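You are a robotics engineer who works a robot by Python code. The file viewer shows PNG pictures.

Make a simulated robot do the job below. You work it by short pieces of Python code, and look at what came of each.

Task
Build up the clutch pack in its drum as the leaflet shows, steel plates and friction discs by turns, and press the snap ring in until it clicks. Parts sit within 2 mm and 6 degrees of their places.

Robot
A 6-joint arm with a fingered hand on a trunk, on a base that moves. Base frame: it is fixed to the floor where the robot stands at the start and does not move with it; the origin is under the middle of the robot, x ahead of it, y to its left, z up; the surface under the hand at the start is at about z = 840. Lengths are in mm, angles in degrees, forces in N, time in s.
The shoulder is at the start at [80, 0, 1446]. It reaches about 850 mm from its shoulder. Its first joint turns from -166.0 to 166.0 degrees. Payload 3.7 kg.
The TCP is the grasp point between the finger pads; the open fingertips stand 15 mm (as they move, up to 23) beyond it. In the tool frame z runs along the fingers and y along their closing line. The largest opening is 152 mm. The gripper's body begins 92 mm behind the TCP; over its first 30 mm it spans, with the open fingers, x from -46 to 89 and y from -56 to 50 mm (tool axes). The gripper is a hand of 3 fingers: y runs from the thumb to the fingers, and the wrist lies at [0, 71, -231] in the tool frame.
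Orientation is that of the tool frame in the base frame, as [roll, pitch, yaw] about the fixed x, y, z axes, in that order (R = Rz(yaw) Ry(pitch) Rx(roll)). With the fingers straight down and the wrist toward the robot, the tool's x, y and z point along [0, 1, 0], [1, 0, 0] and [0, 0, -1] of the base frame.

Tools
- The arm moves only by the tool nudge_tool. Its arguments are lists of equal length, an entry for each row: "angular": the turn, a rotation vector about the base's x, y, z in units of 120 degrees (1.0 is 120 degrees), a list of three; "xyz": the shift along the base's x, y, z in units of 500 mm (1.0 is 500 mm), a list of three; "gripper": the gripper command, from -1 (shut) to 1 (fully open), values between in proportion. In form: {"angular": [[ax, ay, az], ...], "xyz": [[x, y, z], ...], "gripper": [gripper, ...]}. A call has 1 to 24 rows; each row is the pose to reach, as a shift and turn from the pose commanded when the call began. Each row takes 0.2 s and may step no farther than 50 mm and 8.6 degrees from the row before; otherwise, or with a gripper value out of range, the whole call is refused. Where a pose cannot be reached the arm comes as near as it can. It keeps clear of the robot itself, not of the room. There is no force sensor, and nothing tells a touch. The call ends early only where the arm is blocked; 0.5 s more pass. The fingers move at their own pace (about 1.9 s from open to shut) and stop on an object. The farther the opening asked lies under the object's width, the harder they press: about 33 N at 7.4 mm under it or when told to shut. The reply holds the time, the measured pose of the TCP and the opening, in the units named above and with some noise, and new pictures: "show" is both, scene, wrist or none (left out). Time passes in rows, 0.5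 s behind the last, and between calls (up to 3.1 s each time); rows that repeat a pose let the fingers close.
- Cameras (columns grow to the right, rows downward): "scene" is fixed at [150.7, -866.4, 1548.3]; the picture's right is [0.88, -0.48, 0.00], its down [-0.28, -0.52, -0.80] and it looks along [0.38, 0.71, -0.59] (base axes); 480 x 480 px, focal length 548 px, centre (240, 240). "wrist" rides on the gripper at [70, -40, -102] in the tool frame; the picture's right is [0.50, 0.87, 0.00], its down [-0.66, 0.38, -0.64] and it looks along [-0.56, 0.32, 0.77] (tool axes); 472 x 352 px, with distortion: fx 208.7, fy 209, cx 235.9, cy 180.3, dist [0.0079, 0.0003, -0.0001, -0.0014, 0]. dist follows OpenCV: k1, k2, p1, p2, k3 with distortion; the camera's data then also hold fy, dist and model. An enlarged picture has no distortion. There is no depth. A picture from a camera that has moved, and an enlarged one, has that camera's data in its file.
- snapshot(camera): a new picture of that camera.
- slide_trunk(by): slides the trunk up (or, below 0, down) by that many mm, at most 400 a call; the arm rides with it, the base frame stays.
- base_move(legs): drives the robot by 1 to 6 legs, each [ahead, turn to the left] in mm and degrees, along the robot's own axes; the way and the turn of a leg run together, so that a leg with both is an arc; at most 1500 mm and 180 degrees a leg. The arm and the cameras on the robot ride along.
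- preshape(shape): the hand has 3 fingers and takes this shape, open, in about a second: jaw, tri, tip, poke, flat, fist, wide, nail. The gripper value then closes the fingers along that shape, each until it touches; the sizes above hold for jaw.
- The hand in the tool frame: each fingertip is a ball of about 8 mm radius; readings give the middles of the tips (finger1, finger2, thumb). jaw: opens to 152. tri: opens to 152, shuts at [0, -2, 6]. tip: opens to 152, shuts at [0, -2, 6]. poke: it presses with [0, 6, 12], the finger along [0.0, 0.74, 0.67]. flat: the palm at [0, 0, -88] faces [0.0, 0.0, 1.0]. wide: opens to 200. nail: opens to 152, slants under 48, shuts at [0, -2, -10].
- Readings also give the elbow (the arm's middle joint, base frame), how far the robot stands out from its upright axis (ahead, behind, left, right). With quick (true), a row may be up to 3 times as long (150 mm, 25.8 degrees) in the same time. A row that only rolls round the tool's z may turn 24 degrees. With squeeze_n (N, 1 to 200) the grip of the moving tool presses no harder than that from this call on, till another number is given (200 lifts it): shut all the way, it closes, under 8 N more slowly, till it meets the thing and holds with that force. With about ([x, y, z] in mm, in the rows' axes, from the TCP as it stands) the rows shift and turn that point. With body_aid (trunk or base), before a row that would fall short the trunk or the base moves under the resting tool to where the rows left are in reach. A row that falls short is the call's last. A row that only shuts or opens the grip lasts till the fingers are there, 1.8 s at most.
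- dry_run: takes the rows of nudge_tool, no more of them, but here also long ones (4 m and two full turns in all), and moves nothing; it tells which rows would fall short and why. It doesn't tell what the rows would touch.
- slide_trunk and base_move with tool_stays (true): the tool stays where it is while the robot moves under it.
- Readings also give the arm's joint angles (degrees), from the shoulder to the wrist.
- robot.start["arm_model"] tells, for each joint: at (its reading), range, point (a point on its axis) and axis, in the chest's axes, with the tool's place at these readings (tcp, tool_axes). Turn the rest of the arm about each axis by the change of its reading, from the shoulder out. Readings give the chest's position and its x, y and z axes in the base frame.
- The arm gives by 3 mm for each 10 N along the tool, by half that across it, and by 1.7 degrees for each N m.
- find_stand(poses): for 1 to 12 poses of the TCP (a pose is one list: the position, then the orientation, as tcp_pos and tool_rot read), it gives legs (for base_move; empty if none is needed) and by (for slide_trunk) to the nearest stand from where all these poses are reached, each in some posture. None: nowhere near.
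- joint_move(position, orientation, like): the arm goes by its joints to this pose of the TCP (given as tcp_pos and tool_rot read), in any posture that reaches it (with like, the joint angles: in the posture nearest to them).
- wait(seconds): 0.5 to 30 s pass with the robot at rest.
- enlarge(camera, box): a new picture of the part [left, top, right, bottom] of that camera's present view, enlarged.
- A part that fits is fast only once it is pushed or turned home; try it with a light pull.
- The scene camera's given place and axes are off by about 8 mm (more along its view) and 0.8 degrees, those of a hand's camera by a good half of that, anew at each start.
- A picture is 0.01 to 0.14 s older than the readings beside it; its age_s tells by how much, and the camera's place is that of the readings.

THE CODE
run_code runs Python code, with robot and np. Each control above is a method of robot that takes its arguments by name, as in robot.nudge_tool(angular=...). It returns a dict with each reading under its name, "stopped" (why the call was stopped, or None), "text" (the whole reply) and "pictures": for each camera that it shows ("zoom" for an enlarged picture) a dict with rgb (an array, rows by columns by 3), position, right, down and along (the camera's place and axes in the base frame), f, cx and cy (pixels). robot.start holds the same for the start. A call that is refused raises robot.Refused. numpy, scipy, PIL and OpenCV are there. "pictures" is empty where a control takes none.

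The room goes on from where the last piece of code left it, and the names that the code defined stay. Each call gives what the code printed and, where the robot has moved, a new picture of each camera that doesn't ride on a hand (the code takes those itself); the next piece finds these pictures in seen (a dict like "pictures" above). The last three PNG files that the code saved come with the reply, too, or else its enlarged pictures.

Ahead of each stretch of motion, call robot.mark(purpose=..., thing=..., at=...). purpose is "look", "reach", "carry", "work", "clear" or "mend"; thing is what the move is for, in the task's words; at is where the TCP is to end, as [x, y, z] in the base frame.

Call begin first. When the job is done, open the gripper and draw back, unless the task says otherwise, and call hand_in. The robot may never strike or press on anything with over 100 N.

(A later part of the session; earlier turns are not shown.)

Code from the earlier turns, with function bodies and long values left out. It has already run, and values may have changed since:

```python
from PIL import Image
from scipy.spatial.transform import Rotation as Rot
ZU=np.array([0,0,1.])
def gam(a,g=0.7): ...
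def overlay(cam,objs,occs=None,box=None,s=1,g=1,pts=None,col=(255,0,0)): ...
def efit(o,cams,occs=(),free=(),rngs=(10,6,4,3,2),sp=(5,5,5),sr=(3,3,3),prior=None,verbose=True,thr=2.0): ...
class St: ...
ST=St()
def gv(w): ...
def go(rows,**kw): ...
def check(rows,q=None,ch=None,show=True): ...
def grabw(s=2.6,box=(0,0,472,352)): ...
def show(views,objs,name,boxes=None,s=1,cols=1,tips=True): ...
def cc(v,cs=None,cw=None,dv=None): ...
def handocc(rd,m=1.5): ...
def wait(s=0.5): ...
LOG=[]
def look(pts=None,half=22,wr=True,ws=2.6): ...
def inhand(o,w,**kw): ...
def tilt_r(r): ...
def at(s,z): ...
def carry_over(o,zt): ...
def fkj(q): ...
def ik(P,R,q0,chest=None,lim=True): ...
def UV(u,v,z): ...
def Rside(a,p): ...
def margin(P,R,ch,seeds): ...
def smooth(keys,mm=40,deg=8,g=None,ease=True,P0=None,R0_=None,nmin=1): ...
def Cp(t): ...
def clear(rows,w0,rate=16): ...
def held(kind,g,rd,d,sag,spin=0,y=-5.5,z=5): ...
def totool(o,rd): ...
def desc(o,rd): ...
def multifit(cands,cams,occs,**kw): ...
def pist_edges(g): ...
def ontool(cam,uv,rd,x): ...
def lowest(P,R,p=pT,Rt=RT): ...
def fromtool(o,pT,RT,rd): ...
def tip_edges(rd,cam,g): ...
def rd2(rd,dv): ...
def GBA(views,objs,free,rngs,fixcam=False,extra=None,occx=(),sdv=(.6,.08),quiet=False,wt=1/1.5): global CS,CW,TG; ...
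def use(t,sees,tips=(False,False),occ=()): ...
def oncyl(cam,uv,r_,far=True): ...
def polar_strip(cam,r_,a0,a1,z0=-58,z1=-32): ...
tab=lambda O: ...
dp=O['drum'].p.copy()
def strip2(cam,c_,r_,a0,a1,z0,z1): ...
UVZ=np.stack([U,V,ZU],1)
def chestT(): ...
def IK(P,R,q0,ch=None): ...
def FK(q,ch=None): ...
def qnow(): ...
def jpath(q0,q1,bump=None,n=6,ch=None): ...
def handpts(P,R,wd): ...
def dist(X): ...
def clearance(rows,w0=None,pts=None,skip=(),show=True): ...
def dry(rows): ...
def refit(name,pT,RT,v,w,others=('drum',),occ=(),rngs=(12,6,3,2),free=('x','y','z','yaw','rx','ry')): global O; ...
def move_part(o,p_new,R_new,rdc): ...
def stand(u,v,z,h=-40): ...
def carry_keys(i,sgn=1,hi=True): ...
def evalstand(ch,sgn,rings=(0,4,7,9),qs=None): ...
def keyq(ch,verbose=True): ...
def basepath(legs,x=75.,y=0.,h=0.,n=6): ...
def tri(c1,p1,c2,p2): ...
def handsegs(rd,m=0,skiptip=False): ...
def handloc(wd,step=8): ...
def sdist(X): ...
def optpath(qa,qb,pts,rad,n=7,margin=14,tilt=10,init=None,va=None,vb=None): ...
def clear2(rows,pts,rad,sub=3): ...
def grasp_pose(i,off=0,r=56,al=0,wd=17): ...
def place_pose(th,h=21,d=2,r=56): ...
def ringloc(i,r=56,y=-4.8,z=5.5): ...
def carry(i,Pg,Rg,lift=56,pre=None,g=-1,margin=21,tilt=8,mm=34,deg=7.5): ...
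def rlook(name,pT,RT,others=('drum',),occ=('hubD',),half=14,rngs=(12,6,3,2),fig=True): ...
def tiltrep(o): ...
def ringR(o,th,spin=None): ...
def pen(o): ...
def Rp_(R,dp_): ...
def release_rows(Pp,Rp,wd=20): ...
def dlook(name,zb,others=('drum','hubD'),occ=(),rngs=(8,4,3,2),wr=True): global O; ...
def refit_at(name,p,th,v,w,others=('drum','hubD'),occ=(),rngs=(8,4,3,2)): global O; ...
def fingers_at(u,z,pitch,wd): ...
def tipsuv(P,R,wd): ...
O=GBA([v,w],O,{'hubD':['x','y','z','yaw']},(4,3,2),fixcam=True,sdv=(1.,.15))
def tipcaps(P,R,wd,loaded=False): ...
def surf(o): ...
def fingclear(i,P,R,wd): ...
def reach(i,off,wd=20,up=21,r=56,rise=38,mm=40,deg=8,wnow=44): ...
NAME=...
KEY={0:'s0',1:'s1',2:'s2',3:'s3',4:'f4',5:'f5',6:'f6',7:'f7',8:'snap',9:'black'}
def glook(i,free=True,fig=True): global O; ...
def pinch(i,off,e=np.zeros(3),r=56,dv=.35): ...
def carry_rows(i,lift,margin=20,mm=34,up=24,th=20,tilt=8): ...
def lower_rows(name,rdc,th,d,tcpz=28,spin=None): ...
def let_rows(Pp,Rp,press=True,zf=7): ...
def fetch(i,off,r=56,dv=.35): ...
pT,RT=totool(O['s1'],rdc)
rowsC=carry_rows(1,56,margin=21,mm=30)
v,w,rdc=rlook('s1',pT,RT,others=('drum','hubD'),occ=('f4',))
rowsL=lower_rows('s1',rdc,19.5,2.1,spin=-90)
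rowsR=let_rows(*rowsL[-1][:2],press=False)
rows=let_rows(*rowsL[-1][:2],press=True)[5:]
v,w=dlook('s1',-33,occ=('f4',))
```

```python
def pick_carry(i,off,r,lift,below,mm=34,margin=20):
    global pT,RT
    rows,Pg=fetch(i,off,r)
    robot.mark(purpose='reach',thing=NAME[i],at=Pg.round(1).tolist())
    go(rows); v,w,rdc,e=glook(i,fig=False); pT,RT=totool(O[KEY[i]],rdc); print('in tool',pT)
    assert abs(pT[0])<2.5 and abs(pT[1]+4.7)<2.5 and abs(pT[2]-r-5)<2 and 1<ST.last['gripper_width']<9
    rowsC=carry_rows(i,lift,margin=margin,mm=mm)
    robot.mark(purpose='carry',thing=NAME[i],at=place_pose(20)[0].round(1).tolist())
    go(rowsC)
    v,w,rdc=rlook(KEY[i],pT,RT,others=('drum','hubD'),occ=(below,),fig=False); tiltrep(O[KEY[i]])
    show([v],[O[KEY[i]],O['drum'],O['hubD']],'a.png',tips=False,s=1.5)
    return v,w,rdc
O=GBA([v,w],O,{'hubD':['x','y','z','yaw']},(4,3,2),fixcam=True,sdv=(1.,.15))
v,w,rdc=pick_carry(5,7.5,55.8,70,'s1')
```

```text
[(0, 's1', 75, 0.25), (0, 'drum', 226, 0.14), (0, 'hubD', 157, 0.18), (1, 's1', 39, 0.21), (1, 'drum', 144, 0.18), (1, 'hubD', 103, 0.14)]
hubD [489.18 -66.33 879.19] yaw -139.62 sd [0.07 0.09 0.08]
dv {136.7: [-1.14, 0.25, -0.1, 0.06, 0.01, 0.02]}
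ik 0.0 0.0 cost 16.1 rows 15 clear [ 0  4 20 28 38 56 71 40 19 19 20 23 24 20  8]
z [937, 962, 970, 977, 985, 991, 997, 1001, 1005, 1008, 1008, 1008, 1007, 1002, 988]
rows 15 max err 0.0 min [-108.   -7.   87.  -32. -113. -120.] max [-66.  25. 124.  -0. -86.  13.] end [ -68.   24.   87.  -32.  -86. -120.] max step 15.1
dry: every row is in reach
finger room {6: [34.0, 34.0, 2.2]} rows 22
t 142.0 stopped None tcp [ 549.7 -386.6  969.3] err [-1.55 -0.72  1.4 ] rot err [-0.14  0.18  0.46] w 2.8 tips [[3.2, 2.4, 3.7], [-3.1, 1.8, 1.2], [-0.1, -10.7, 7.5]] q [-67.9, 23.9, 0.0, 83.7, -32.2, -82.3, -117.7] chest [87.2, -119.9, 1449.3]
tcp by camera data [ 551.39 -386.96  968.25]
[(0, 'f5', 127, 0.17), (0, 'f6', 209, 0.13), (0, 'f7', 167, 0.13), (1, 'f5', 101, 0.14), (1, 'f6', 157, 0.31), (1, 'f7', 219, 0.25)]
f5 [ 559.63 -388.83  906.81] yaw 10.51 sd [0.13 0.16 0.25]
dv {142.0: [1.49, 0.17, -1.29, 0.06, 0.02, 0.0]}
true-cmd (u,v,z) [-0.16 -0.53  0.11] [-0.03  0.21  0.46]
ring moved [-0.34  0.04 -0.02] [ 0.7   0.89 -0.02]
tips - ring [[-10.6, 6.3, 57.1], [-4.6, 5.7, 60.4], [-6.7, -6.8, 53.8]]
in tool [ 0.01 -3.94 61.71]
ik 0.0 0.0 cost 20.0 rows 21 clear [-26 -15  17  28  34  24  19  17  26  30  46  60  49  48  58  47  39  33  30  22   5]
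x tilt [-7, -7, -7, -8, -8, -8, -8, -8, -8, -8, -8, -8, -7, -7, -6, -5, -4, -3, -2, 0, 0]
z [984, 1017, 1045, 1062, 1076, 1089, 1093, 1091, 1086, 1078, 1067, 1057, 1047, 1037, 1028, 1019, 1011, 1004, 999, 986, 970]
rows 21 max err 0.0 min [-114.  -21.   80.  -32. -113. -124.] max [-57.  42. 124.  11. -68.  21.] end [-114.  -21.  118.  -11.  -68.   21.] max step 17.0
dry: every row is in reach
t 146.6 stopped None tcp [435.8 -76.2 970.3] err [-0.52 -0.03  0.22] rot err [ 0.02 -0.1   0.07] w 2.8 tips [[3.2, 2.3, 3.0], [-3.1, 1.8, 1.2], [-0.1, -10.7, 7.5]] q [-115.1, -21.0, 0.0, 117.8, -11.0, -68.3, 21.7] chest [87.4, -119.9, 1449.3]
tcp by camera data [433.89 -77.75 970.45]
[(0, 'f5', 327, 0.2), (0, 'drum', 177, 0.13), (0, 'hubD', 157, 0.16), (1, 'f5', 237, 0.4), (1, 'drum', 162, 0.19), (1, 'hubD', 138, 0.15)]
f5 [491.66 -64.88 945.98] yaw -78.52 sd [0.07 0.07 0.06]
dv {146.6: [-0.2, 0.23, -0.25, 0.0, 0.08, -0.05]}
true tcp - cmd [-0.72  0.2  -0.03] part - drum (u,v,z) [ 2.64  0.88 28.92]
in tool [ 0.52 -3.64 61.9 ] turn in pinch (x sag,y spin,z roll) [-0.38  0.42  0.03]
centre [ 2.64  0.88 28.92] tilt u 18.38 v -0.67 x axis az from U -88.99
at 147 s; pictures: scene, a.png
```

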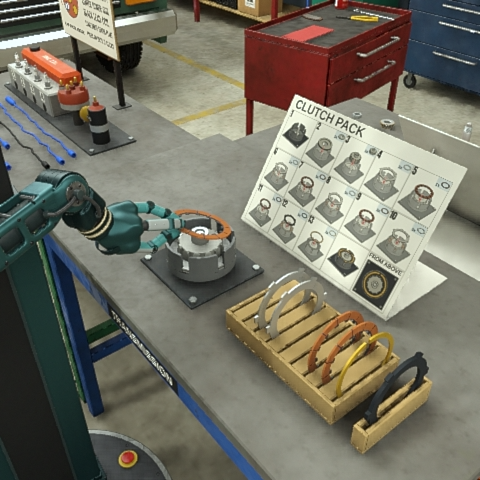

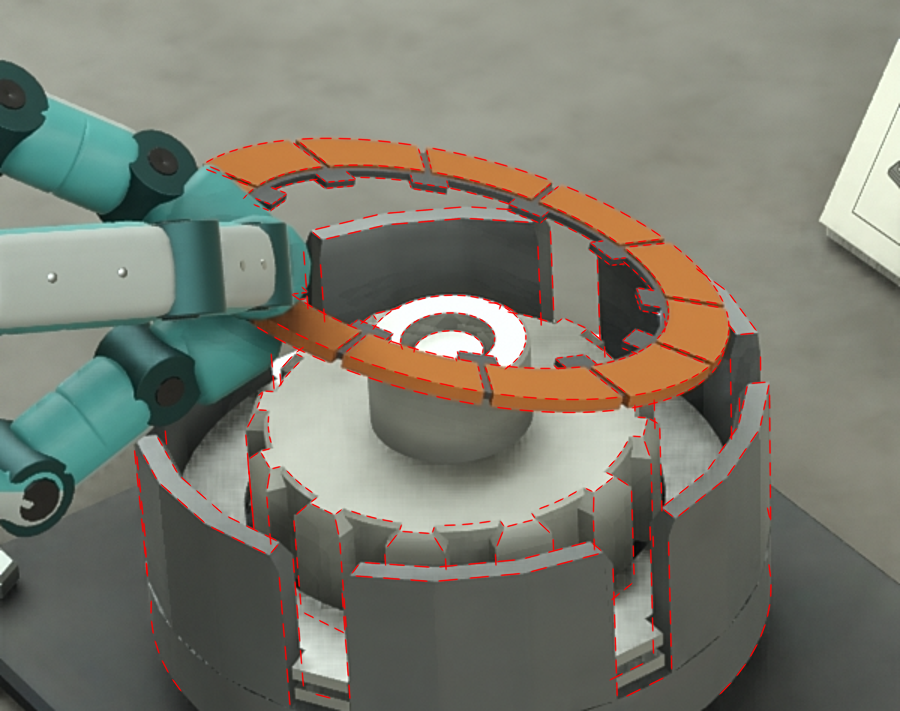

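```python
def dlook(name,zb,others=('drum','hubD'),occ=(),rngs=(8,4,3,2),wr=False):
    global O
    a=np.radians(np.arange(0,360,30)); pts=np.vstack([dp+72*np.stack([np.cos(a),np.sin(a),0*a],1),dp+72*np.stack([np.cos(a),np.sin(a),0*a],1)+[0,0,-50]])
    v,w=look(pts,half=10); o=O[name].copy(); o.R=ringR(o,0); o.p=dp+ZU*(zb+o.g['t']/2); O[name]=o
    for x in(v,w): x['see']=[name]+list(others); x['occ']=list(occ)
    O=GBA([v,w],O,{name:['x','y','z','yaw','rx','ry']},rngs,fixcam=True,sdv=(1.,.15)); tiltrep(O[name]); print('expected centre z',zb+o.g['t']/2)
    ob=[O[name]]+[O[n] for n in list(others)+list(occ)]
    Image.fromarray(overlay(cc(v),[O[name]],ob+[handocc(v['rd'])],s=1.6,g=.8)).save('a.png')
    if wr: Image.fromarray(overlay(cc(w),[O[name]],ob+[handocc(v['rd'])],g=.7)).save('b.png')
    return v,w
def slip_rows(Pp,Rp):
    p0=np.degrees(np.arctan2(-Rp[2,2],Rp[2,1])); g=gv(20)
    return [(Pp+UV(0,0,1.5),Rp,g),(Pp+UV(1,0,3),Rp_(Rp,2),g),(Pp+UV(-2,0,2.5),Rp_(Rp,28-p0),g),(Pp+UV(-10,0,2),Rp_(Rp,33-p0),g),(Pp+UV(-19,0,4),Rp_(Rp,38-p0),g),(Pp+UV(-23,-2,10),Rp_(Rp,41-p0),g)]
rowsL=lower_rows('f5',rdc,21,2.7,tcpz=27.6,spin=-90.25); rowsR=slip_rows(*rowsL[-1][:2])
check(rowsL+rowsR); assert dry(rowsL+rowsR)
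r=go(rowsL+rowsR)
v,w=dlook('f5',-30,occ=('s1',))
```

```text
tcp [-52.61   0.64  27.6 ] ring centre z 0.9 turn [-1.06  2.62 -1.07]
rows 11 max err 0.0 min [-116.  -19.  113.  -12. -100.   16.] max [-112.  -13.  121.   -4.  -68.   23.] end [-112.  -13.  121.   -4. -100.   16.] max step 8.2
dry: every row is in reach
t 149.3 stopped None tcp [414.6 -82.  955.9] err [-0.57 -0.48  1.24] rot err [-0.27  0.15  0.4 ] w 20.4 tips [[15.2, 8.9, 5.9], [-15.4, 9.5, 5.6], [-0.4, -18.3, 5.9]] q [-112.1, -12.6, 0.0, 121.6, -4.2, -101.1, 16.2] chest [87.2, -119.9, 1449.3]
tcp by camera data [414.62 -81.63 955.68]
[(0, 'f5', 75, 0.25), (0, 'drum', 217, 0.14), (0, 'hubD', 182, 0.15), (1, 'f5', 32, 0.23), (1, 'drum', 162, 0.18), (1, 'hubD', 107, 0.12)]
f5 [488.77 -66.31 888.42] yaw -79.44 sd [0.13 0.2  0.15]
dv {149.3: [0.19, 0.77, -0.83, 0.06, -0.04, 0.05]}
centre [ -0.46   0.01 -28.64] tilt u -0.04 v -0.07 x axis az from U -90.07
expected centre z -28.475
at 149 s; pictures: scene, a.png
```

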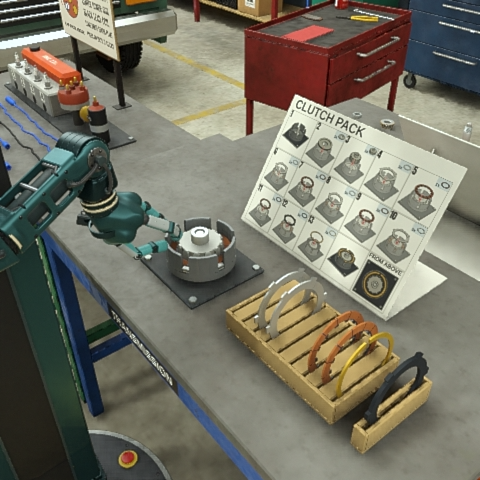

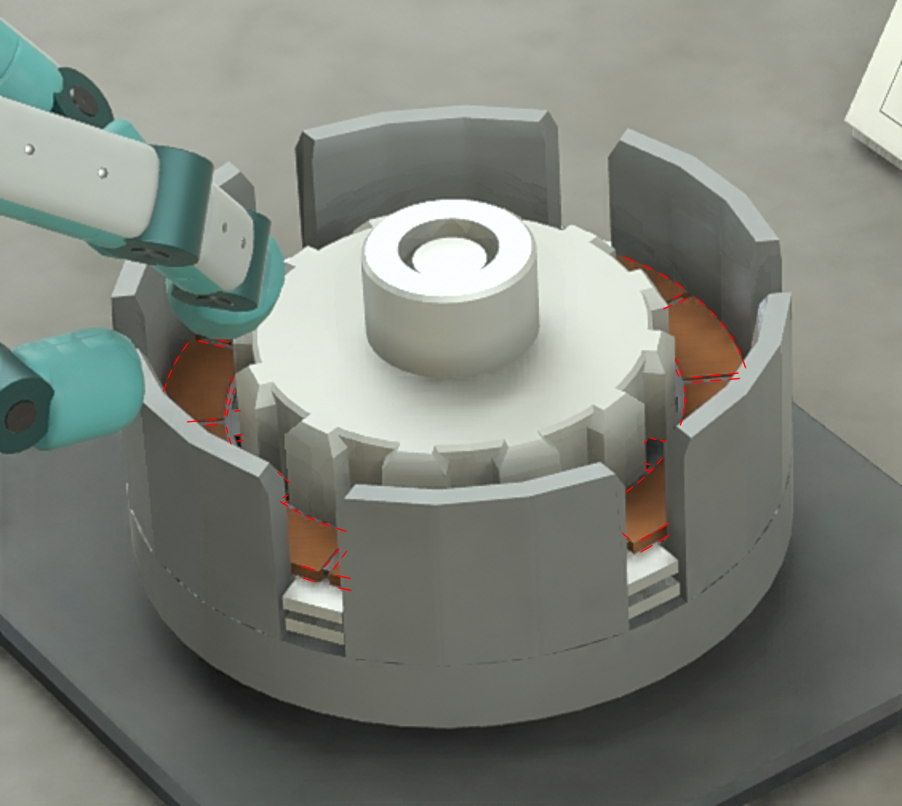

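```python
v,w,rdc=pick_carry(2,0,56.3,56,'f5',mm=32,margin=21)
```

```text
ik 0.0 0.0 cost 11.5 rows 15 clear [24 25 29 35 42 54 63 72 51 32 20 19 20 17  5]
z [964, 970, 975, 981, 986, 991, 996, 1001, 1005, 1008, 1010, 1010, 1009, 1004, 991]
rows 15 max err 0.0 min [-111.  -13.   86.  -39. -112. -115.] max [-79.  26. 125.  -5. -98.  14.] end [ -81.   26.   86.  -39.  -98. -115.] max step 13.1
dry: every row is in reach
finger room {3: [34.0, 34.0, 2.1]} rows 22
t 154.7 stopped None tcp [ 542.6 -294.8  971. ] err [0.02 1.07 0.71] rot err [0.   0.   0.17] w 3.8 tips [[3.3, 1.9, 4.2], [-4.0, 1.9, 1.6], [0.3, -11.5, 6.5]] q [-80.9, 24.8, 0.0, 83.2, -38.7, -95.1, -112.2] chest [87.4, -119.9, 1449.3]
tcp by camera data [ 543.16 -295.89  970.7 ]
[(0, 's2', 124, 0.15), (0, 's3', 212, 0.1), (1, 's2', 120, 0.11), (1, 's3', 93, 1.15)]
s2 [ 544.03 -299.4   907.52] yaw 10.55 sd [0.11 0.14 0.2 ]
dv {154.7: [0.72, -0.26, -1.47, -0.03, -0.01, -0.05]}
true-cmd (u,v,z) [ 0.87  0.66 -0.76] [-0.03 -0.    0.12]
ring moved [ 0.77  0.74 -0.67] [ 0.25  0.16 -0.06]
tips - ring [[-3.2, 6.3, 57.8], [4.1, 6.3, 60.4], [-0.2, -7.1, 55.5]]
in tool [ 0.11 -4.36 62.01]
ik 0.0 0.0 cost 10.1 rows 19 clear [-25 -14  11  20  24  26  28  34  43  33  24  22  22  24  25  25  25  21   5]
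x tilt [0, 0, -1, -4, -5, -7, -8, -8, -8, -8, -8, -7, -7, -6, -5, -3, -2, 0, 0]
z [985, 1017, 1029, 1031, 1032, 1031, 1029, 1026, 1024, 1022, 1021, 1019, 1016, 1012, 1006, 1000, 995, 985, 970]
rows 19 max err 0.0 min [-114.  -21.   85.  -40. -113. -118.] max [-66.  28. 124.  10. -68.  21.] end [-114.  -21.  118.  -11.  -68.   21.] max step 18.5
dry: every row is in reach
t 159.0 stopped None tcp [436.  -75.7 970.6] err [-0.32  0.47  0.52] rot err [-0.12  0.08  0.27] w 3.8 tips [[3.3, 1.9, 4.2], [-4.0, 1.9, 1.6], [0.3, -11.5, 6.5]] q [-114.7, -20.9, 0.0, 117.9, -10.6, -68.5, 20.9] chest [87.4, -119.8, 1449.3]
tcp by camera data [436.87 -76.42 970.79]
[(0, 's2', 264, 0.15), (0, 'drum', 173, 0.18), (0, 'hubD', 153, 0.18), (1, 's2', 218, 0.2), (1, 'drum', 157, 0.15), (1, 'hubD', 137, 0.14)]
s2 [492.31 -64.29 944.32] yaw -78.51 sd [0.07 0.07 0.05]
dv {159.0: [0.49, -0.21, -0.41, 0.01, 0.06, 0.02]}
true tcp - cmd [0.17 0.26 0.11] part - drum (u,v,z) [ 3.38  1.34 27.26]
in tool [ 0.87 -5.19 62.39] turn in pinch (x sag,y spin,z roll) [0.78 0.74 0.52]
centre [ 3.38  1.34 27.26] tilt u 20.11 v -0.60 x axis az from U -88.98
at 159 s; pictures: scene, a.png
```

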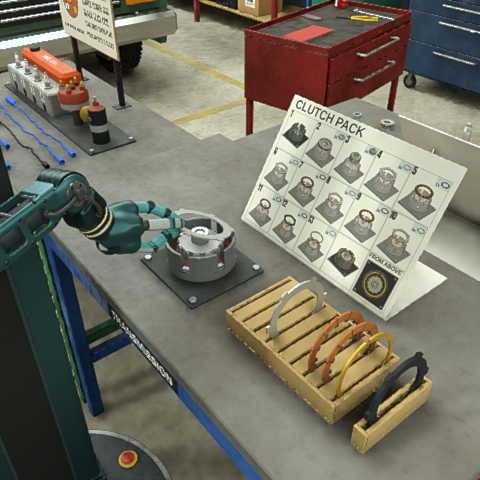

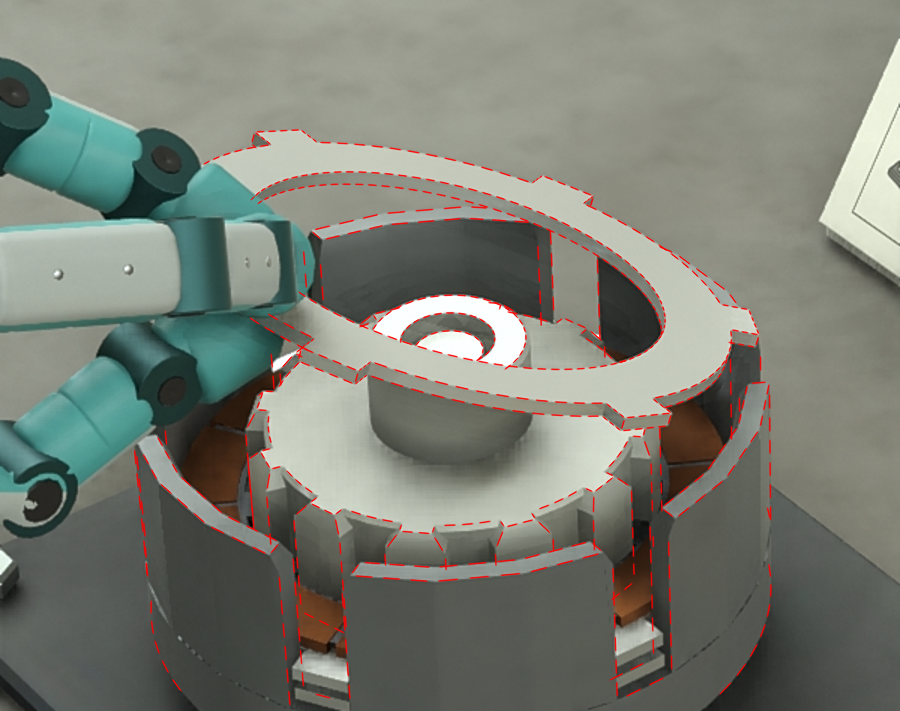

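```python
rowsL=lower_rows('s2',rdc,19.5,2.1,spin=-90); rowsR=let_rows(*rowsL[-1][:2],press=True)
check(rowsL+rowsR); assert dry(rowsL+rowsR)
r=go(rowsL+rowsR)
v,w=dlook('s2',-27,occ=('f5',))
```

```text
tcp [-55.4   -0.07  28.  ] ring centre z 2.8 turn [-0.91 -0.6  -0.87]
rows 13 max err 0.0 min [-116.  -21.  111.  -14. -109.   13.] max [-108.   -6.  119.   -0.  -63.   25.] end [-108.   -7.  111.   -0. -104.   13.] max step 12.5
dry: every row is in reach
t 162.0 stopped None tcp [426.5 -78.3 919.3] err [-0.52 -0.39  0.54] rot err [-0.22  0.06  0.27] w 42.7 tips [[25.4, 16.0, 7.0], [-26.1, 14.3, 6.2], [0.1, -29.2, 5.6]] q [-108.4, -6.5, 0.0, 111.4, -0.5, -104.2, 13.3] chest [86.8, -119.9, 1449.3]
tcp by camera data [426.34 -77.87 918.34]
[(0, 's2', 99, 0.23), (0, 'drum', 219, 0.14), (0, 'hubD', 147, 0.18), (1, 's2', 44, 0.25), (1, 'drum', 144, 0.2), (1, 'hubD', 100, 0.14)]
s2 [489.58 -65.68 891.6 ] yaw -79.24 sd [0.1  0.14 0.12]
dv {162.0: [-0.11, 0.64, -0.54, 0.01, -0.03, -0.02]}
centre [  0.44   0.49 -25.46] tilt u -0.05 v -0.04 x axis az from U -89.87
expected centre z -25.475
at 162 s; pictures: scene, a.png
```

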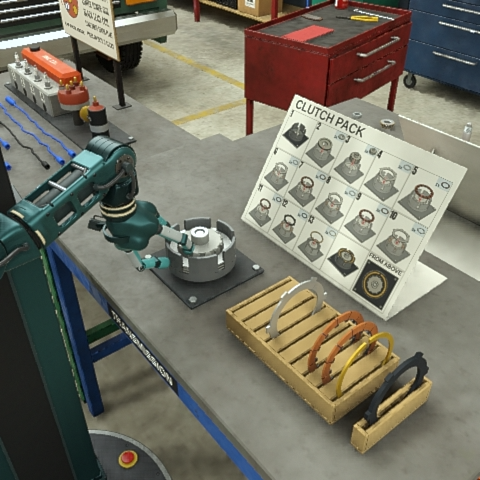

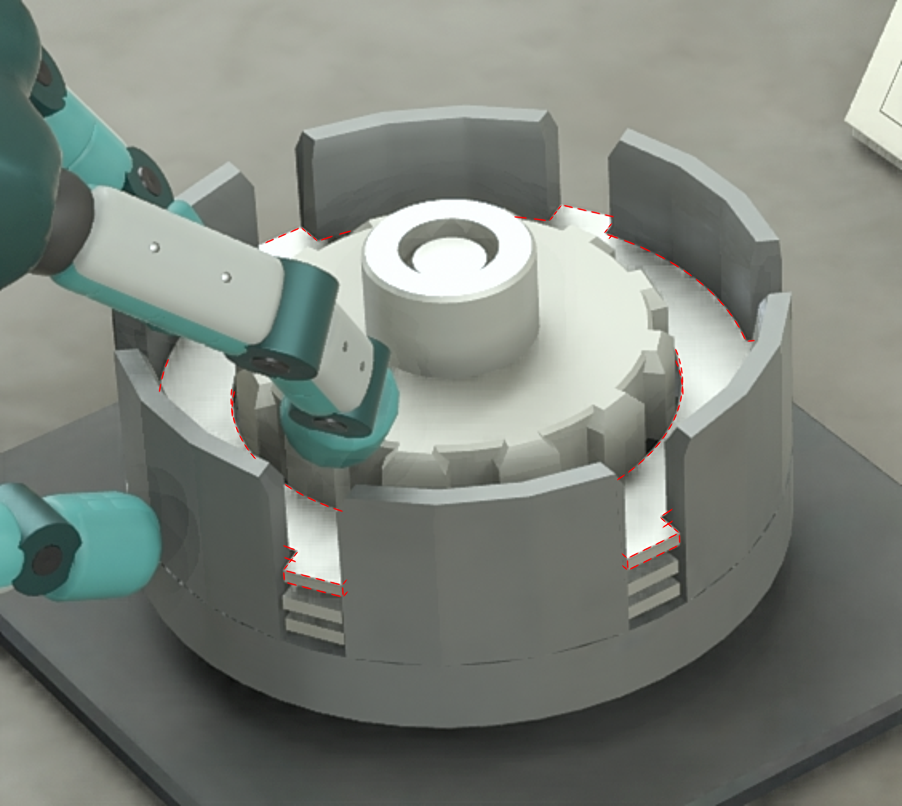

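```python
O=GBA([v,w],O,{'hubD':['x','y','z','yaw']},(4,3,2),fixcam=True,sdv=(1.,.15))
v,w,rdc=pick_carry(6,7.5,55.6,62,'s2')
```

```text
[(0, 's2', 99, 0.25), (0, 'drum', 219, 0.14), (0, 'hubD', 146, 0.17), (1, 's2', 42, 0.23), (1, 'drum', 143, 0.2), (1, 'hubD', 101, 0.14)]
hubD [489.12 -66.34 879.19] yaw -139.59 sd [0.07 0.09 0.08]
dv {162.0: [-0.12, 0.64, -0.55, 0.01, -0.03, -0.02]}
ik 0.0 0.0 cost 18.2 rows 15 clear [ 0  4 20 29 41 61 77 55 24 20 24 25 24 20  8]
z [938, 962, 970, 978, 985, 992, 997, 1002, 1006, 1009, 1009, 1009, 1008, 1002, 988]
rows 15 max err 0.0 min [-108.   -7.   83.  -30. -113. -122.] max [-63.  27. 124.  -0. -82.  13.] end [ -64.   27.   83.  -30.  -82. -121.] max step 15.9
dry: every row is in reach
finger room {7: [34.0, 34.0, 2.1]} rows 22
t 167.3 stopped None tcp [ 556.1 -413.5  968.7] err [-0.71  1.89  1.01] rot err [-0.39  0.44  0.33] w 2.6 tips [[3.1, 2.1, 3.7], [-4.1, 1.8, 3.4], [0.5, -10.8, 6.1]] q [-64.6, 26.4, 0.0, 79.5, -31.2, -79.2, -119.4] chest [87.4, -120.0, 1449.3]
tcp by camera data [ 556.3  -415.43  968.38]
[(0, 'f6', 130, 0.2), (0, 'f7', 221, 0.14), (0, 'snap', 96, 0.14), (1, 'f6', 56, 0.73), (1, 'f7', 89, 0.92), (1, 'snap', 153, 0.31)]
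f6 [ 563.55 -420.33  909.87] yaw 10.96 sd [0.19 0.22 0.35]
dv {167.3: [-1.73, -1.03, 1.12, 0.07, 0.07, -0.28]}
true-cmd (u,v,z) [-2.24  1.29  2.13] [-0.22  0.55  0.06]
ring moved [-2.3  -1.63  3.06] [-0.08  0.81  0.32]
tips - ring [[-10.6, 9.5, 55.9], [-3.5, 9.2, 57.1], [-7.7, -3.4, 53.9]]
in tool [-0.64 -7.18 60.5 ]
ik 0.0 0.0 cost 19.3 rows 21 clear [-26 -15  15  33  43  34  19  15  24  47  68  65  60  64  66  55  45  37  33  22   5]
x tilt [-7, -7, -7, -8, -8, -8, -8, -8, -8, -8, -8, -7, -7, -6, -6, -5, -4, -2, -1, 0, 0]
z [984, 1017, 1041, 1056, 1069, 1082, 1089, 1089, 1088, 1084, 1074, 1064, 1055, 1045, 1035, 1025, 1016, 1007, 1001, 986, 970]
rows 21 max err 0.0 min [-114.  -21.   78.  -31. -113. -125.] max [-53.  43. 125.  16. -68.  21.] end [-114.  -21.  118.  -11.  -68.   21.] max step 18.0
dry: every row is in reach
t 172.0 stopped None tcp [434.8 -74.8 970.4] err [-1.52  1.37  0.32] rot err [-0.41  0.02  0.47] w 2.6 tips [[3.1, 2.1, 3.7], [-4.1, 1.8, 3.4], [0.5, -10.8, 6.1]] q [-115.0, -21.0, 0.0, 117.9, -10.9, -68.4, 21.1] chest [87.3, -119.9, 1449.3]
tcp by camera data [434.83 -75.58 969.15]
[(0, 'f6', 228, 0.62), (0, 'drum', 173, 0.14), (0, 'hubD', 151, 0.16), (1, 'f6', 191, 0.58), (1, 'drum', 158, 0.18), (1, 'hubD', 137, 0.14)]
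f6 [490.42 -64.8  943.7 ] yaw -77.32 sd [0.09 0.1  0.07]
dv {172.0: [0.86, -0.29, -0.02, 0.08, -0.05, 0.02]}
true tcp - cmd [-0.66  1.08  0.31] part - drum (u,v,z) [ 1.43  1.19 26.64]
in tool [-0.31 -6.52 61.43] turn in pinch (x sag,y spin,z roll) [-0.55  1.13 -0.51]
centre [ 1.43  1.19 26.64] tilt u 18.76 v 1.29 x axis az from U -88.05
at 172 s; pictures: scene, a.png
```

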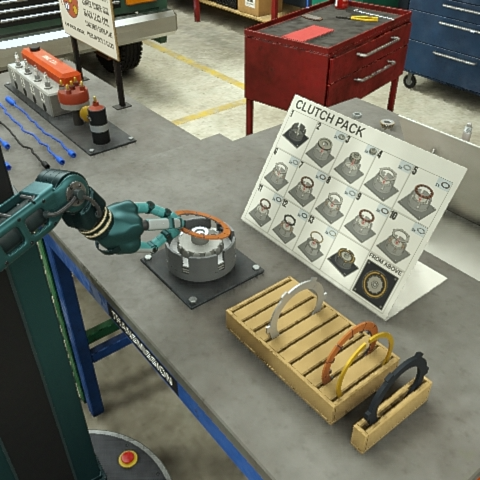

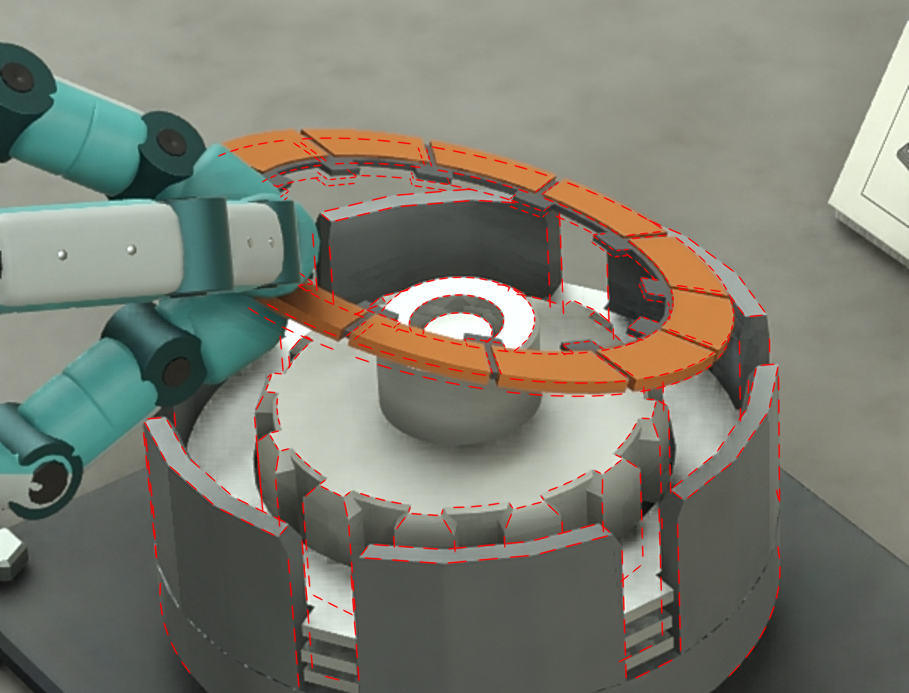

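```python
RTn=np.array([[-1,0,0],[0,0,-1],[0,-1,0.]])
def nominal_refit(name,v,w,below,r=61.2,RT0=None):
    for x in(v,w): x['dv']=np.zeros(6)
    RT0=RTn if RT0 is None else RT0
    rdc=refit(name,np.array([.3,-4.7,r]),RT0,v,w,('drum','hubD'),(below,),(12,6,3,2)); print('in tool',totool(O[name],rdc)[0]); tiltrep(O[name])
    show([v],[O[name],O['drum'],O['hubD']],'a.png',tips=False,s=1.5); return rdc
print(RT.round(2))
rdc=nominal_refit('f6',v,w,'s2')
```

```text
[[-1. -0. -0.]
 [ 0. -0. -1.]
 [ 0. -1.  0.]]
[(0, 'f6', 316, 0.18), (0, 'drum', 172, 0.14), (0, 'hubD', 152, 0.16), (1, 'f6', 246, 0.37), (1, 'drum', 159, 0.18), (1, 'hubD', 137, 0.15)]
f6 [490.92 -64.51 944.87] yaw -78.34 sd [0.07 0.07 0.05]
dv {172.0: [0.88, -0.32, -0.03, 0.09, -0.04, 0.03]}
true tcp - cmd [-0.64  1.05  0.29] part - drum (u,v,z) [ 1.97  1.38 27.81]
in tool [-0.11 -5.22 61.54]
centre [ 1.97  1.38 27.81] tilt u 20.02 v 0.10 x axis az from U -88.92
at 172 s; pictures: a.png
```

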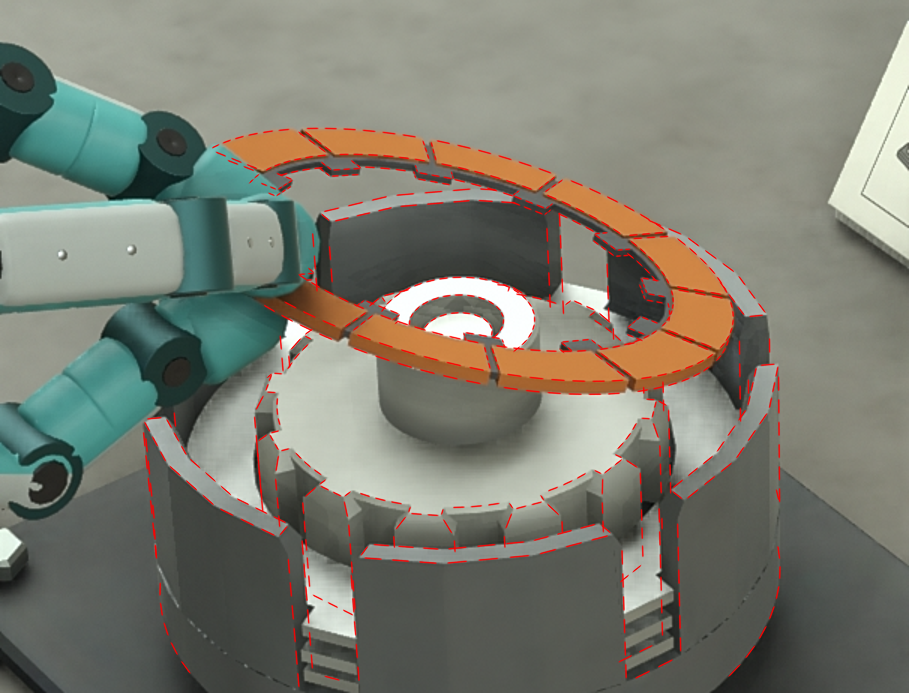

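```python
def lower_rows(name,rdc,th,d,tcpz=28,spin=None):
    o=O[name]; Pp,Rp=move_part(o,dp+UV(d,0,2.6),ringR(o,th,spin),rdc); dz=tcpz-(Pp-dp)[2]; e=rdc['tcp_pos']-ST.P; Pp=Pp+ZU*dz+.5*e*[1,1,0]
    q=o.copy(); q.R=ringR(o,th,spin); q.p=dp+UV(d,0,2.6+dz)
    print('tcp',((Pp-dp)@UVZ).round(2),'ring centre z %.1f lowest %.1f'%(2.6+dz,q.edges()[...,2].min()-dp[2]),'pen',pen(q),'turn',(Rot.from_matrix(Rp@ST.R.T).as_rotvec(degrees=True)@UVZ).round(2))
    z0=(ST.P-Pp)[2]
    return [(Pp+ZU*z0*.72,Rp,-1),(Pp+ZU*z0*.36,Rp,-1),(Pp+ZU*3,Rp,-1),(Pp,Rp,-1),(Pp,Rp,-1)]
rowsL=lower_rows('f6',rdc,20.6,2.6,tcpz=27.8,spin=-90.25); rowsR=slip_rows(*rowsL[-1][:2])
check(rowsL+rowsR); assert dry(rowsL+rowsR)
r=go(rowsL+rowsR)
v,w=dlook('f6',-24,occ=('s2',))
```

```text
tcp [-53.16   0.59  27.8 ] ring centre z 2.0 lowest -21.0 pen (0, 0) turn [-0.36  0.57 -1.26]
rows 11 max err 0.0 min [-116.  -20.  112.  -12. -100.   17.] max [-111.  -13.  122.   -4.  -65.   25.] end [-111.  -13.  122.   -4. -100.   17.] max step 9.8
dry: every row is in reach
t 174.7 stopped None tcp [413.5 -81.3 956.2] err [-1.14  0.37  1.34] rot err [-0.12  0.08  0.52] w 20.1 tips [[16.2, 8.8, 5.0], [-15.2, 8.8, 5.7], [-0.3, -17.6, 5.9]] q [-112.0, -12.8, 0.0, 121.9, -3.7, -100.8, 16.8] chest [87.3, -119.8, 1449.3]
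tcp by camera data [414.44 -80.69 954.69]
[(0, 'f6', 112, 0.38), (0, 'drum', 212, 0.15), (0, 'hubD', 174, 0.17), (1, 'f6', 46, 0.22), (1, 'drum', 164, 0.22), (1, 'hubD', 105, 0.14)]
f6 [489.52 -65.92 894.51] yaw -79.43 sd [0.11 0.15 0.13]
dv {174.7: [0.39, 0.07, -0.51, -0.01, -0.12, -0.16]}
centre [  0.34   0.26 -22.55] tilt u 0.00 v -0.01 x axis az from U -90.06
expected centre z -22.475
at 175 s; pictures: scene, a.png
```

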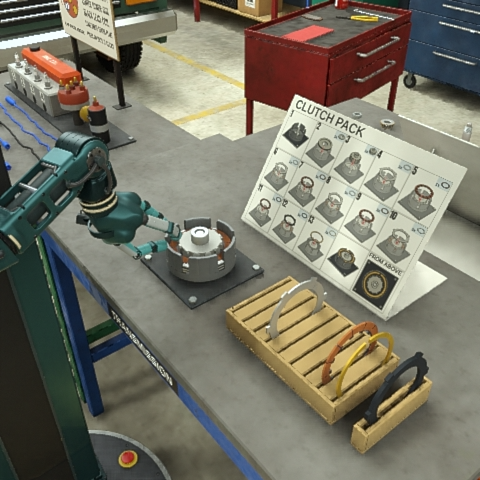

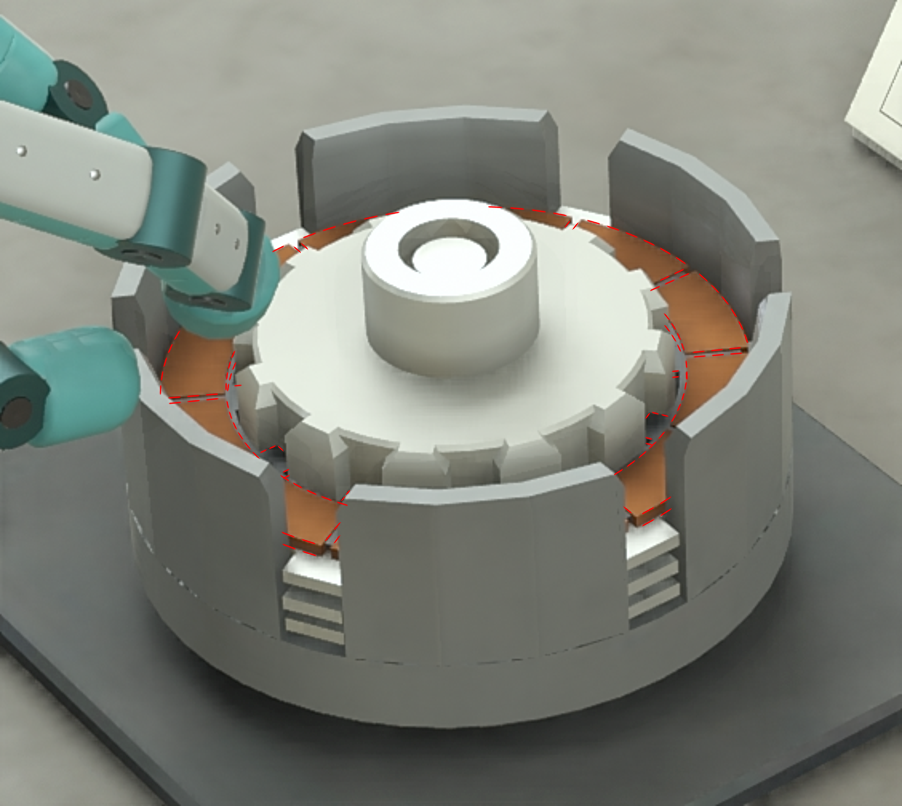

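```python
def pick_carry(i,off,r,lift,below,mm=34,margin=20,th=20,up=24):
    rows,Pg=fetch(i,off,r)
    robot.mark(purpose='reach',thing=NAME[i],at=Pg.round(1).tolist())
    go(rows); v,w,rdc,e=glook(i,fig=False); pT,RT=totool(O[KEY[i]],rdc); print('in tool',pT)
    assert abs(pT[0])<2.5 and abs(pT[1]+4.7)<3.5 and abs(pT[2]-r-5)<2.5 and 1<ST.last['gripper_width']<9
    rowsC=carry_rows(i,lift,margin=margin,mm=mm,th=th,up=up)
    robot.mark(purpose='carry',thing=NAME[i],at=place_pose(th)[0].round(1).tolist())
    go(rowsC)
    v,w,rdc=rlook(KEY[i],np.array([.3,-4.8,r+5.7]),RTn,others=('drum','hubD'),occ=(below,),fig=False); tiltrep(O[KEY[i]])
    show([v],[O[KEY[i]],O['drum'],O['hubD']],'a.png',tips=False,s=1.5)
    return v,w,rdc
v,w,rdc=pick_carry(3,0,56.1,56,'f6',mm=32,margin=21,th=19)
```

```text
ik 0.0 0.0 cost 13.1 rows 15 clear [24 26 31 37 45 59 68 82 60 38 23 20 20 20 10]
z [964, 971, 977, 982, 988, 993, 998, 1002, 1007, 1010, 1011, 1011, 1010, 1004, 991]
rows 15 max err 0.0 min [-111.  -13.   84.  -38. -112. -117.] max [-75.  27. 126.  -4. -95.  14.] end [ -77.   27.   84.  -38.  -95. -117.] max step 13.6
dry: every row is in reach
finger room {} rows 22
t 180.1 stopped None tcp [ 547.3 -324.9  970.2] err [-0.84  0.48  0.13] rot err [-0.02  0.1   0.37] w 0.0 tips [[3.2, 1.6, 4.4], [-3.3, 1.7, 4.1], [-0.4, -10.8, 8.3]] q [-77.1, 26.2, 0.0, 80.7, -37.8, -91.9, -114.6] chest [87.4, -119.9, 1449.3]
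tcp by camera data [ 548.71 -325.81  970.78]
[(0, 's3', 156, 0.1), (1, 's3', 115, 0.09)]
s3 [ 548.72 -330.15  908.51] yaw 10.03 sd [0.39 0.53 0.6 ]
dv {180.1: [0.86, -0.75, -0.15, 0.0, 0.01, 0.0]}
true-cmd (u,v,z) [-0.03 -0.27 -0.02] [0.   0.11 0.37]
ring moved [-0.31 -0.31  0.34] [ 0.31  0.04 -0.56]
tips - ring [[-2.9, 6.1, 57.1], [3.6, 6.2, 57.4], [0.7, -6.3, 53.2]]
in tool [ 0.19 -4.52 61.54]
Traceback (most recent call last):
  File "code121", line 13, in <module>
    v,w,rdc=pick_carry(3,0,56.1,56,'f6',mm=32,margin=21,th=19)
            ~~~~~~~~~~^^^^^^^^^^^^^^^^^^^^^^^^^^^^^^^^^^^^^^^^
  File "code121", line 6, in pick_carry
    assert abs(pT[0])<2.5 and abs(pT[1]+4.7)<3.5 and abs(pT[2]-r-5)<2.5 and 1<ST.last['gripper_width']<9
           ^^^^^^^^^^^^^^^^^^^^^^^^^^^^^^^^^^^^^^^^^^^^^^^^^^^^^^^^^^^^^^^^^^^^^^^^^^^^^^^^^^^^^^^^^^^^^
AssertionError
at 180 s; pictures: scene, 906_zoom.png, 907_zoom.png, 908_zoom.png
```

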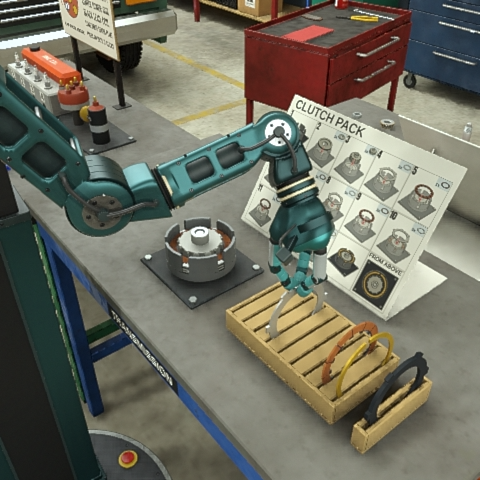

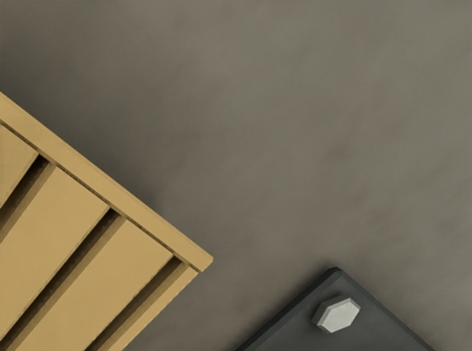

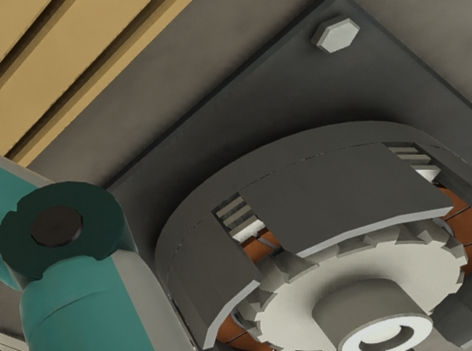

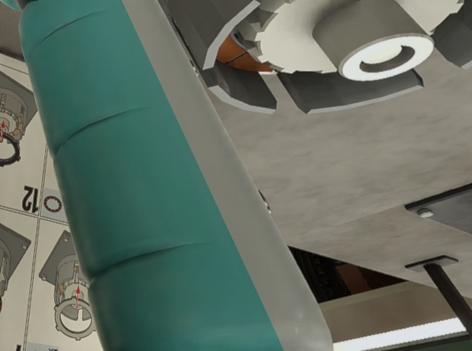

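```python
v,w=LOG[-1]; Image.fromarray(gam(w['rgb'][250:650,380:880],.8)).resize((1000,800),Image.BICUBIC).save('a.png')
```

```text
at 180 s; pictures: a.png
```

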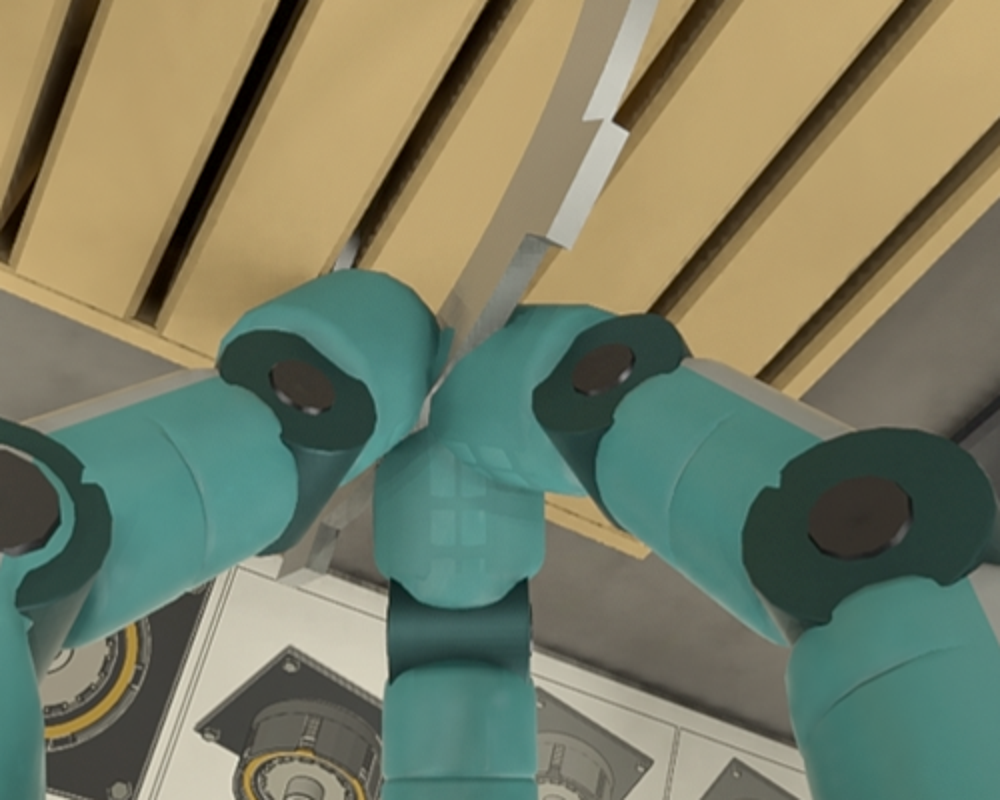

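```python
rowsC=carry_rows(3,56,margin=21,mm=32,th=19)
robot.mark(purpose='carry',thing=NAME[3],at=place_pose(19)[0].round(1).tolist())
go(rowsC[:3])
o=fromtool(O['s3'],np.array([.2,-4.6,61.6]),RTn,ST.last); w=grabw(2.); q=efit(o,[cc(w)],[handocc(ST.last)],rngs=(8,4,2),sp=(3,3,3),sr=(3,3,3)); p=totool(q,ST.last)[0]; print(p,q.inl)
assert q.inl>100 and abs(p[2]-61.6)<2.5
go(rowsC[3:])
v,w,rdc=rlook('s3',np.array([.3,-4.8,61.8]),RTn,others=('drum','hubD'),occ=('f6',),fig=False); tiltrep(O['s3'])
show([v],[O['s3'],O['drum'],O['hubD']],'a.png',tips=False,s=1.5)
```

```text
ik 0.0 0.0 cost 10.8 rows 19 clear [-25 -14  11  21  24  25  26  27  30  36  35  25  23  21  21  22  24  23   7]
x tilt [0, 0, -1, -4, -5, -7, -8, -8, -8, -8, -8, -8, -7, -7, -5, -4, -2, 0, 0]
z [985, 1016, 1029, 1032, 1032, 1030, 1028, 1024, 1020, 1017, 1015, 1014, 1011, 1008, 1004, 999, 994, 985, 970]
rows 19 max err 0.0 min [-115.  -22.   83.  -38. -112. -120.] max [-66.  29. 124.   7. -66.  22.] end [-115.  -22.  117.  -11.  -66.   22.] max step 17.2
dry: every row is in reach
t 181.2 stopped None tcp [ 547.7 -323.3 1030.2] err [-0.35  1.02  0.46] rot err [-0.24  0.34  0.12] w 0.0 tips [[3.7, 1.4, 3.7], [-3.3, 2.6, 3.1], [0.3, -10.9, 7.6]] q [-75.5, 29.5, 0.0, 89.6, -35.4, -103.0, -119.2] chest [87.7, -121.7, 1447.9]
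steel n [156] inl 92 p [ 549.85 -323.65  968.67] dx [ 0.67  0.19 -0.21  0.39 -1.16  0.8 ] sd [0.1  0.31 0.11 0.11 0.12 0.14] {}
[-0.47 -4.39 61.41] 92
Traceback (most recent call last):
  File "code123", line 6, in <module>
    assert q.inl>100 and abs(p[2]-61.6)<2.5
           ^^^^^^^^^^^^^^^^^^^^^^^^^^^^^^^^
AssertionError
at 181 s; pictures: scene, 918_zoom.png, 919_zoom.png, 920_zoom.png
```

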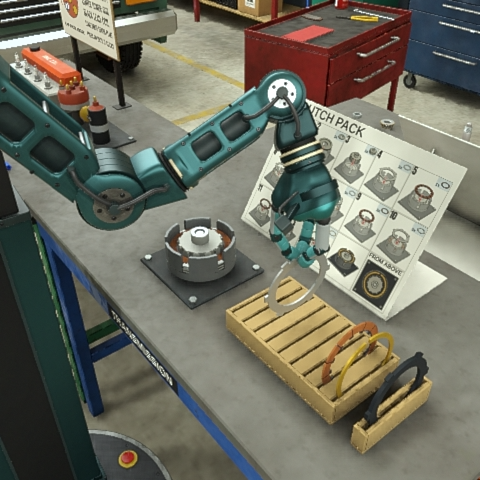

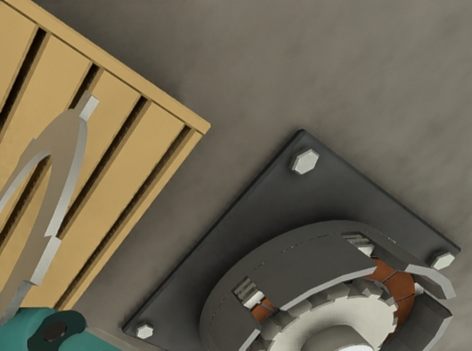

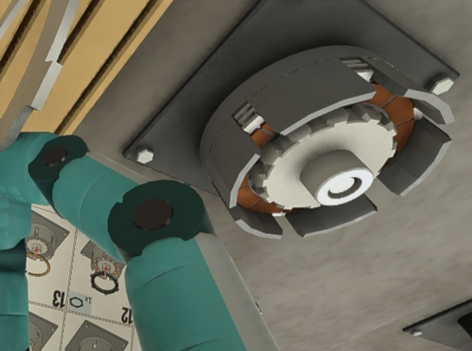

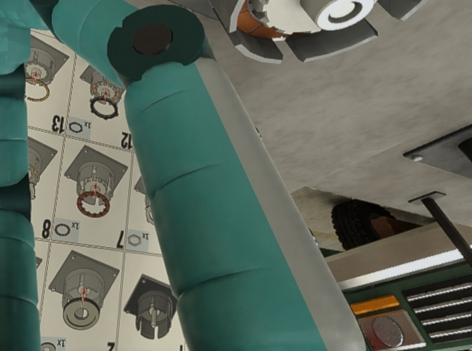

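```python
go(rowsC[3:])
v,w,rdc=rlook('s3',np.array([.3,-4.8,61.8]),RTn,others=('drum','hubD'),occ=('f6',),fig=False); tiltrep(O['s3'])
show([v],[O['s3'],O['drum'],O['hubD']],'a.png',tips=False,s=1.5)
```

```text
t 184.7 stopped None tcp [435.4 -75.7 970.9] err [-0.49  0.55  0.88] rot err [-0.45  0.22  0.47] w 0.0 tips [[3.7, 1.4, 3.7], [-3.3, 2.6, 3.1], [0.3, -10.9, 7.6]] q [-115.1, -21.4, 0.0, 117.6, -11.4, -67.1, 21.5] chest [87.7, -121.2, 1449.2]
tcp by camera data [435.17 -76.68 969.98]
[(0, 's3', 263, 0.15), (0, 'drum', 168, 0.17), (0, 'hubD', 140, 0.22), (1, 's3', 216, 0.18), (1, 'drum', 152, 0.18), (1, 'hubD', 136, 0.14)]
s3 [492.38 -65.34 947.34] yaw -79.60 sd [0.07 0.07 0.05]
dv {184.7: [0.29, -0.44, -0.3, 0.09, -0.01, -0.1]}
true tcp - cmd [-0.19  0.1   0.58] part - drum (u,v,z) [ 3.26  0.3  30.29]
in tool [-0.09 -3.45 62.13] turn in pinch (x sag,y spin,z roll) [-1.2  -0.28  1.09]
centre [ 3.26  0.3  30.29] tilt u 17.57 v -0.71 x axis az from U -90.13
at 185 s; pictures: scene, a.png
```

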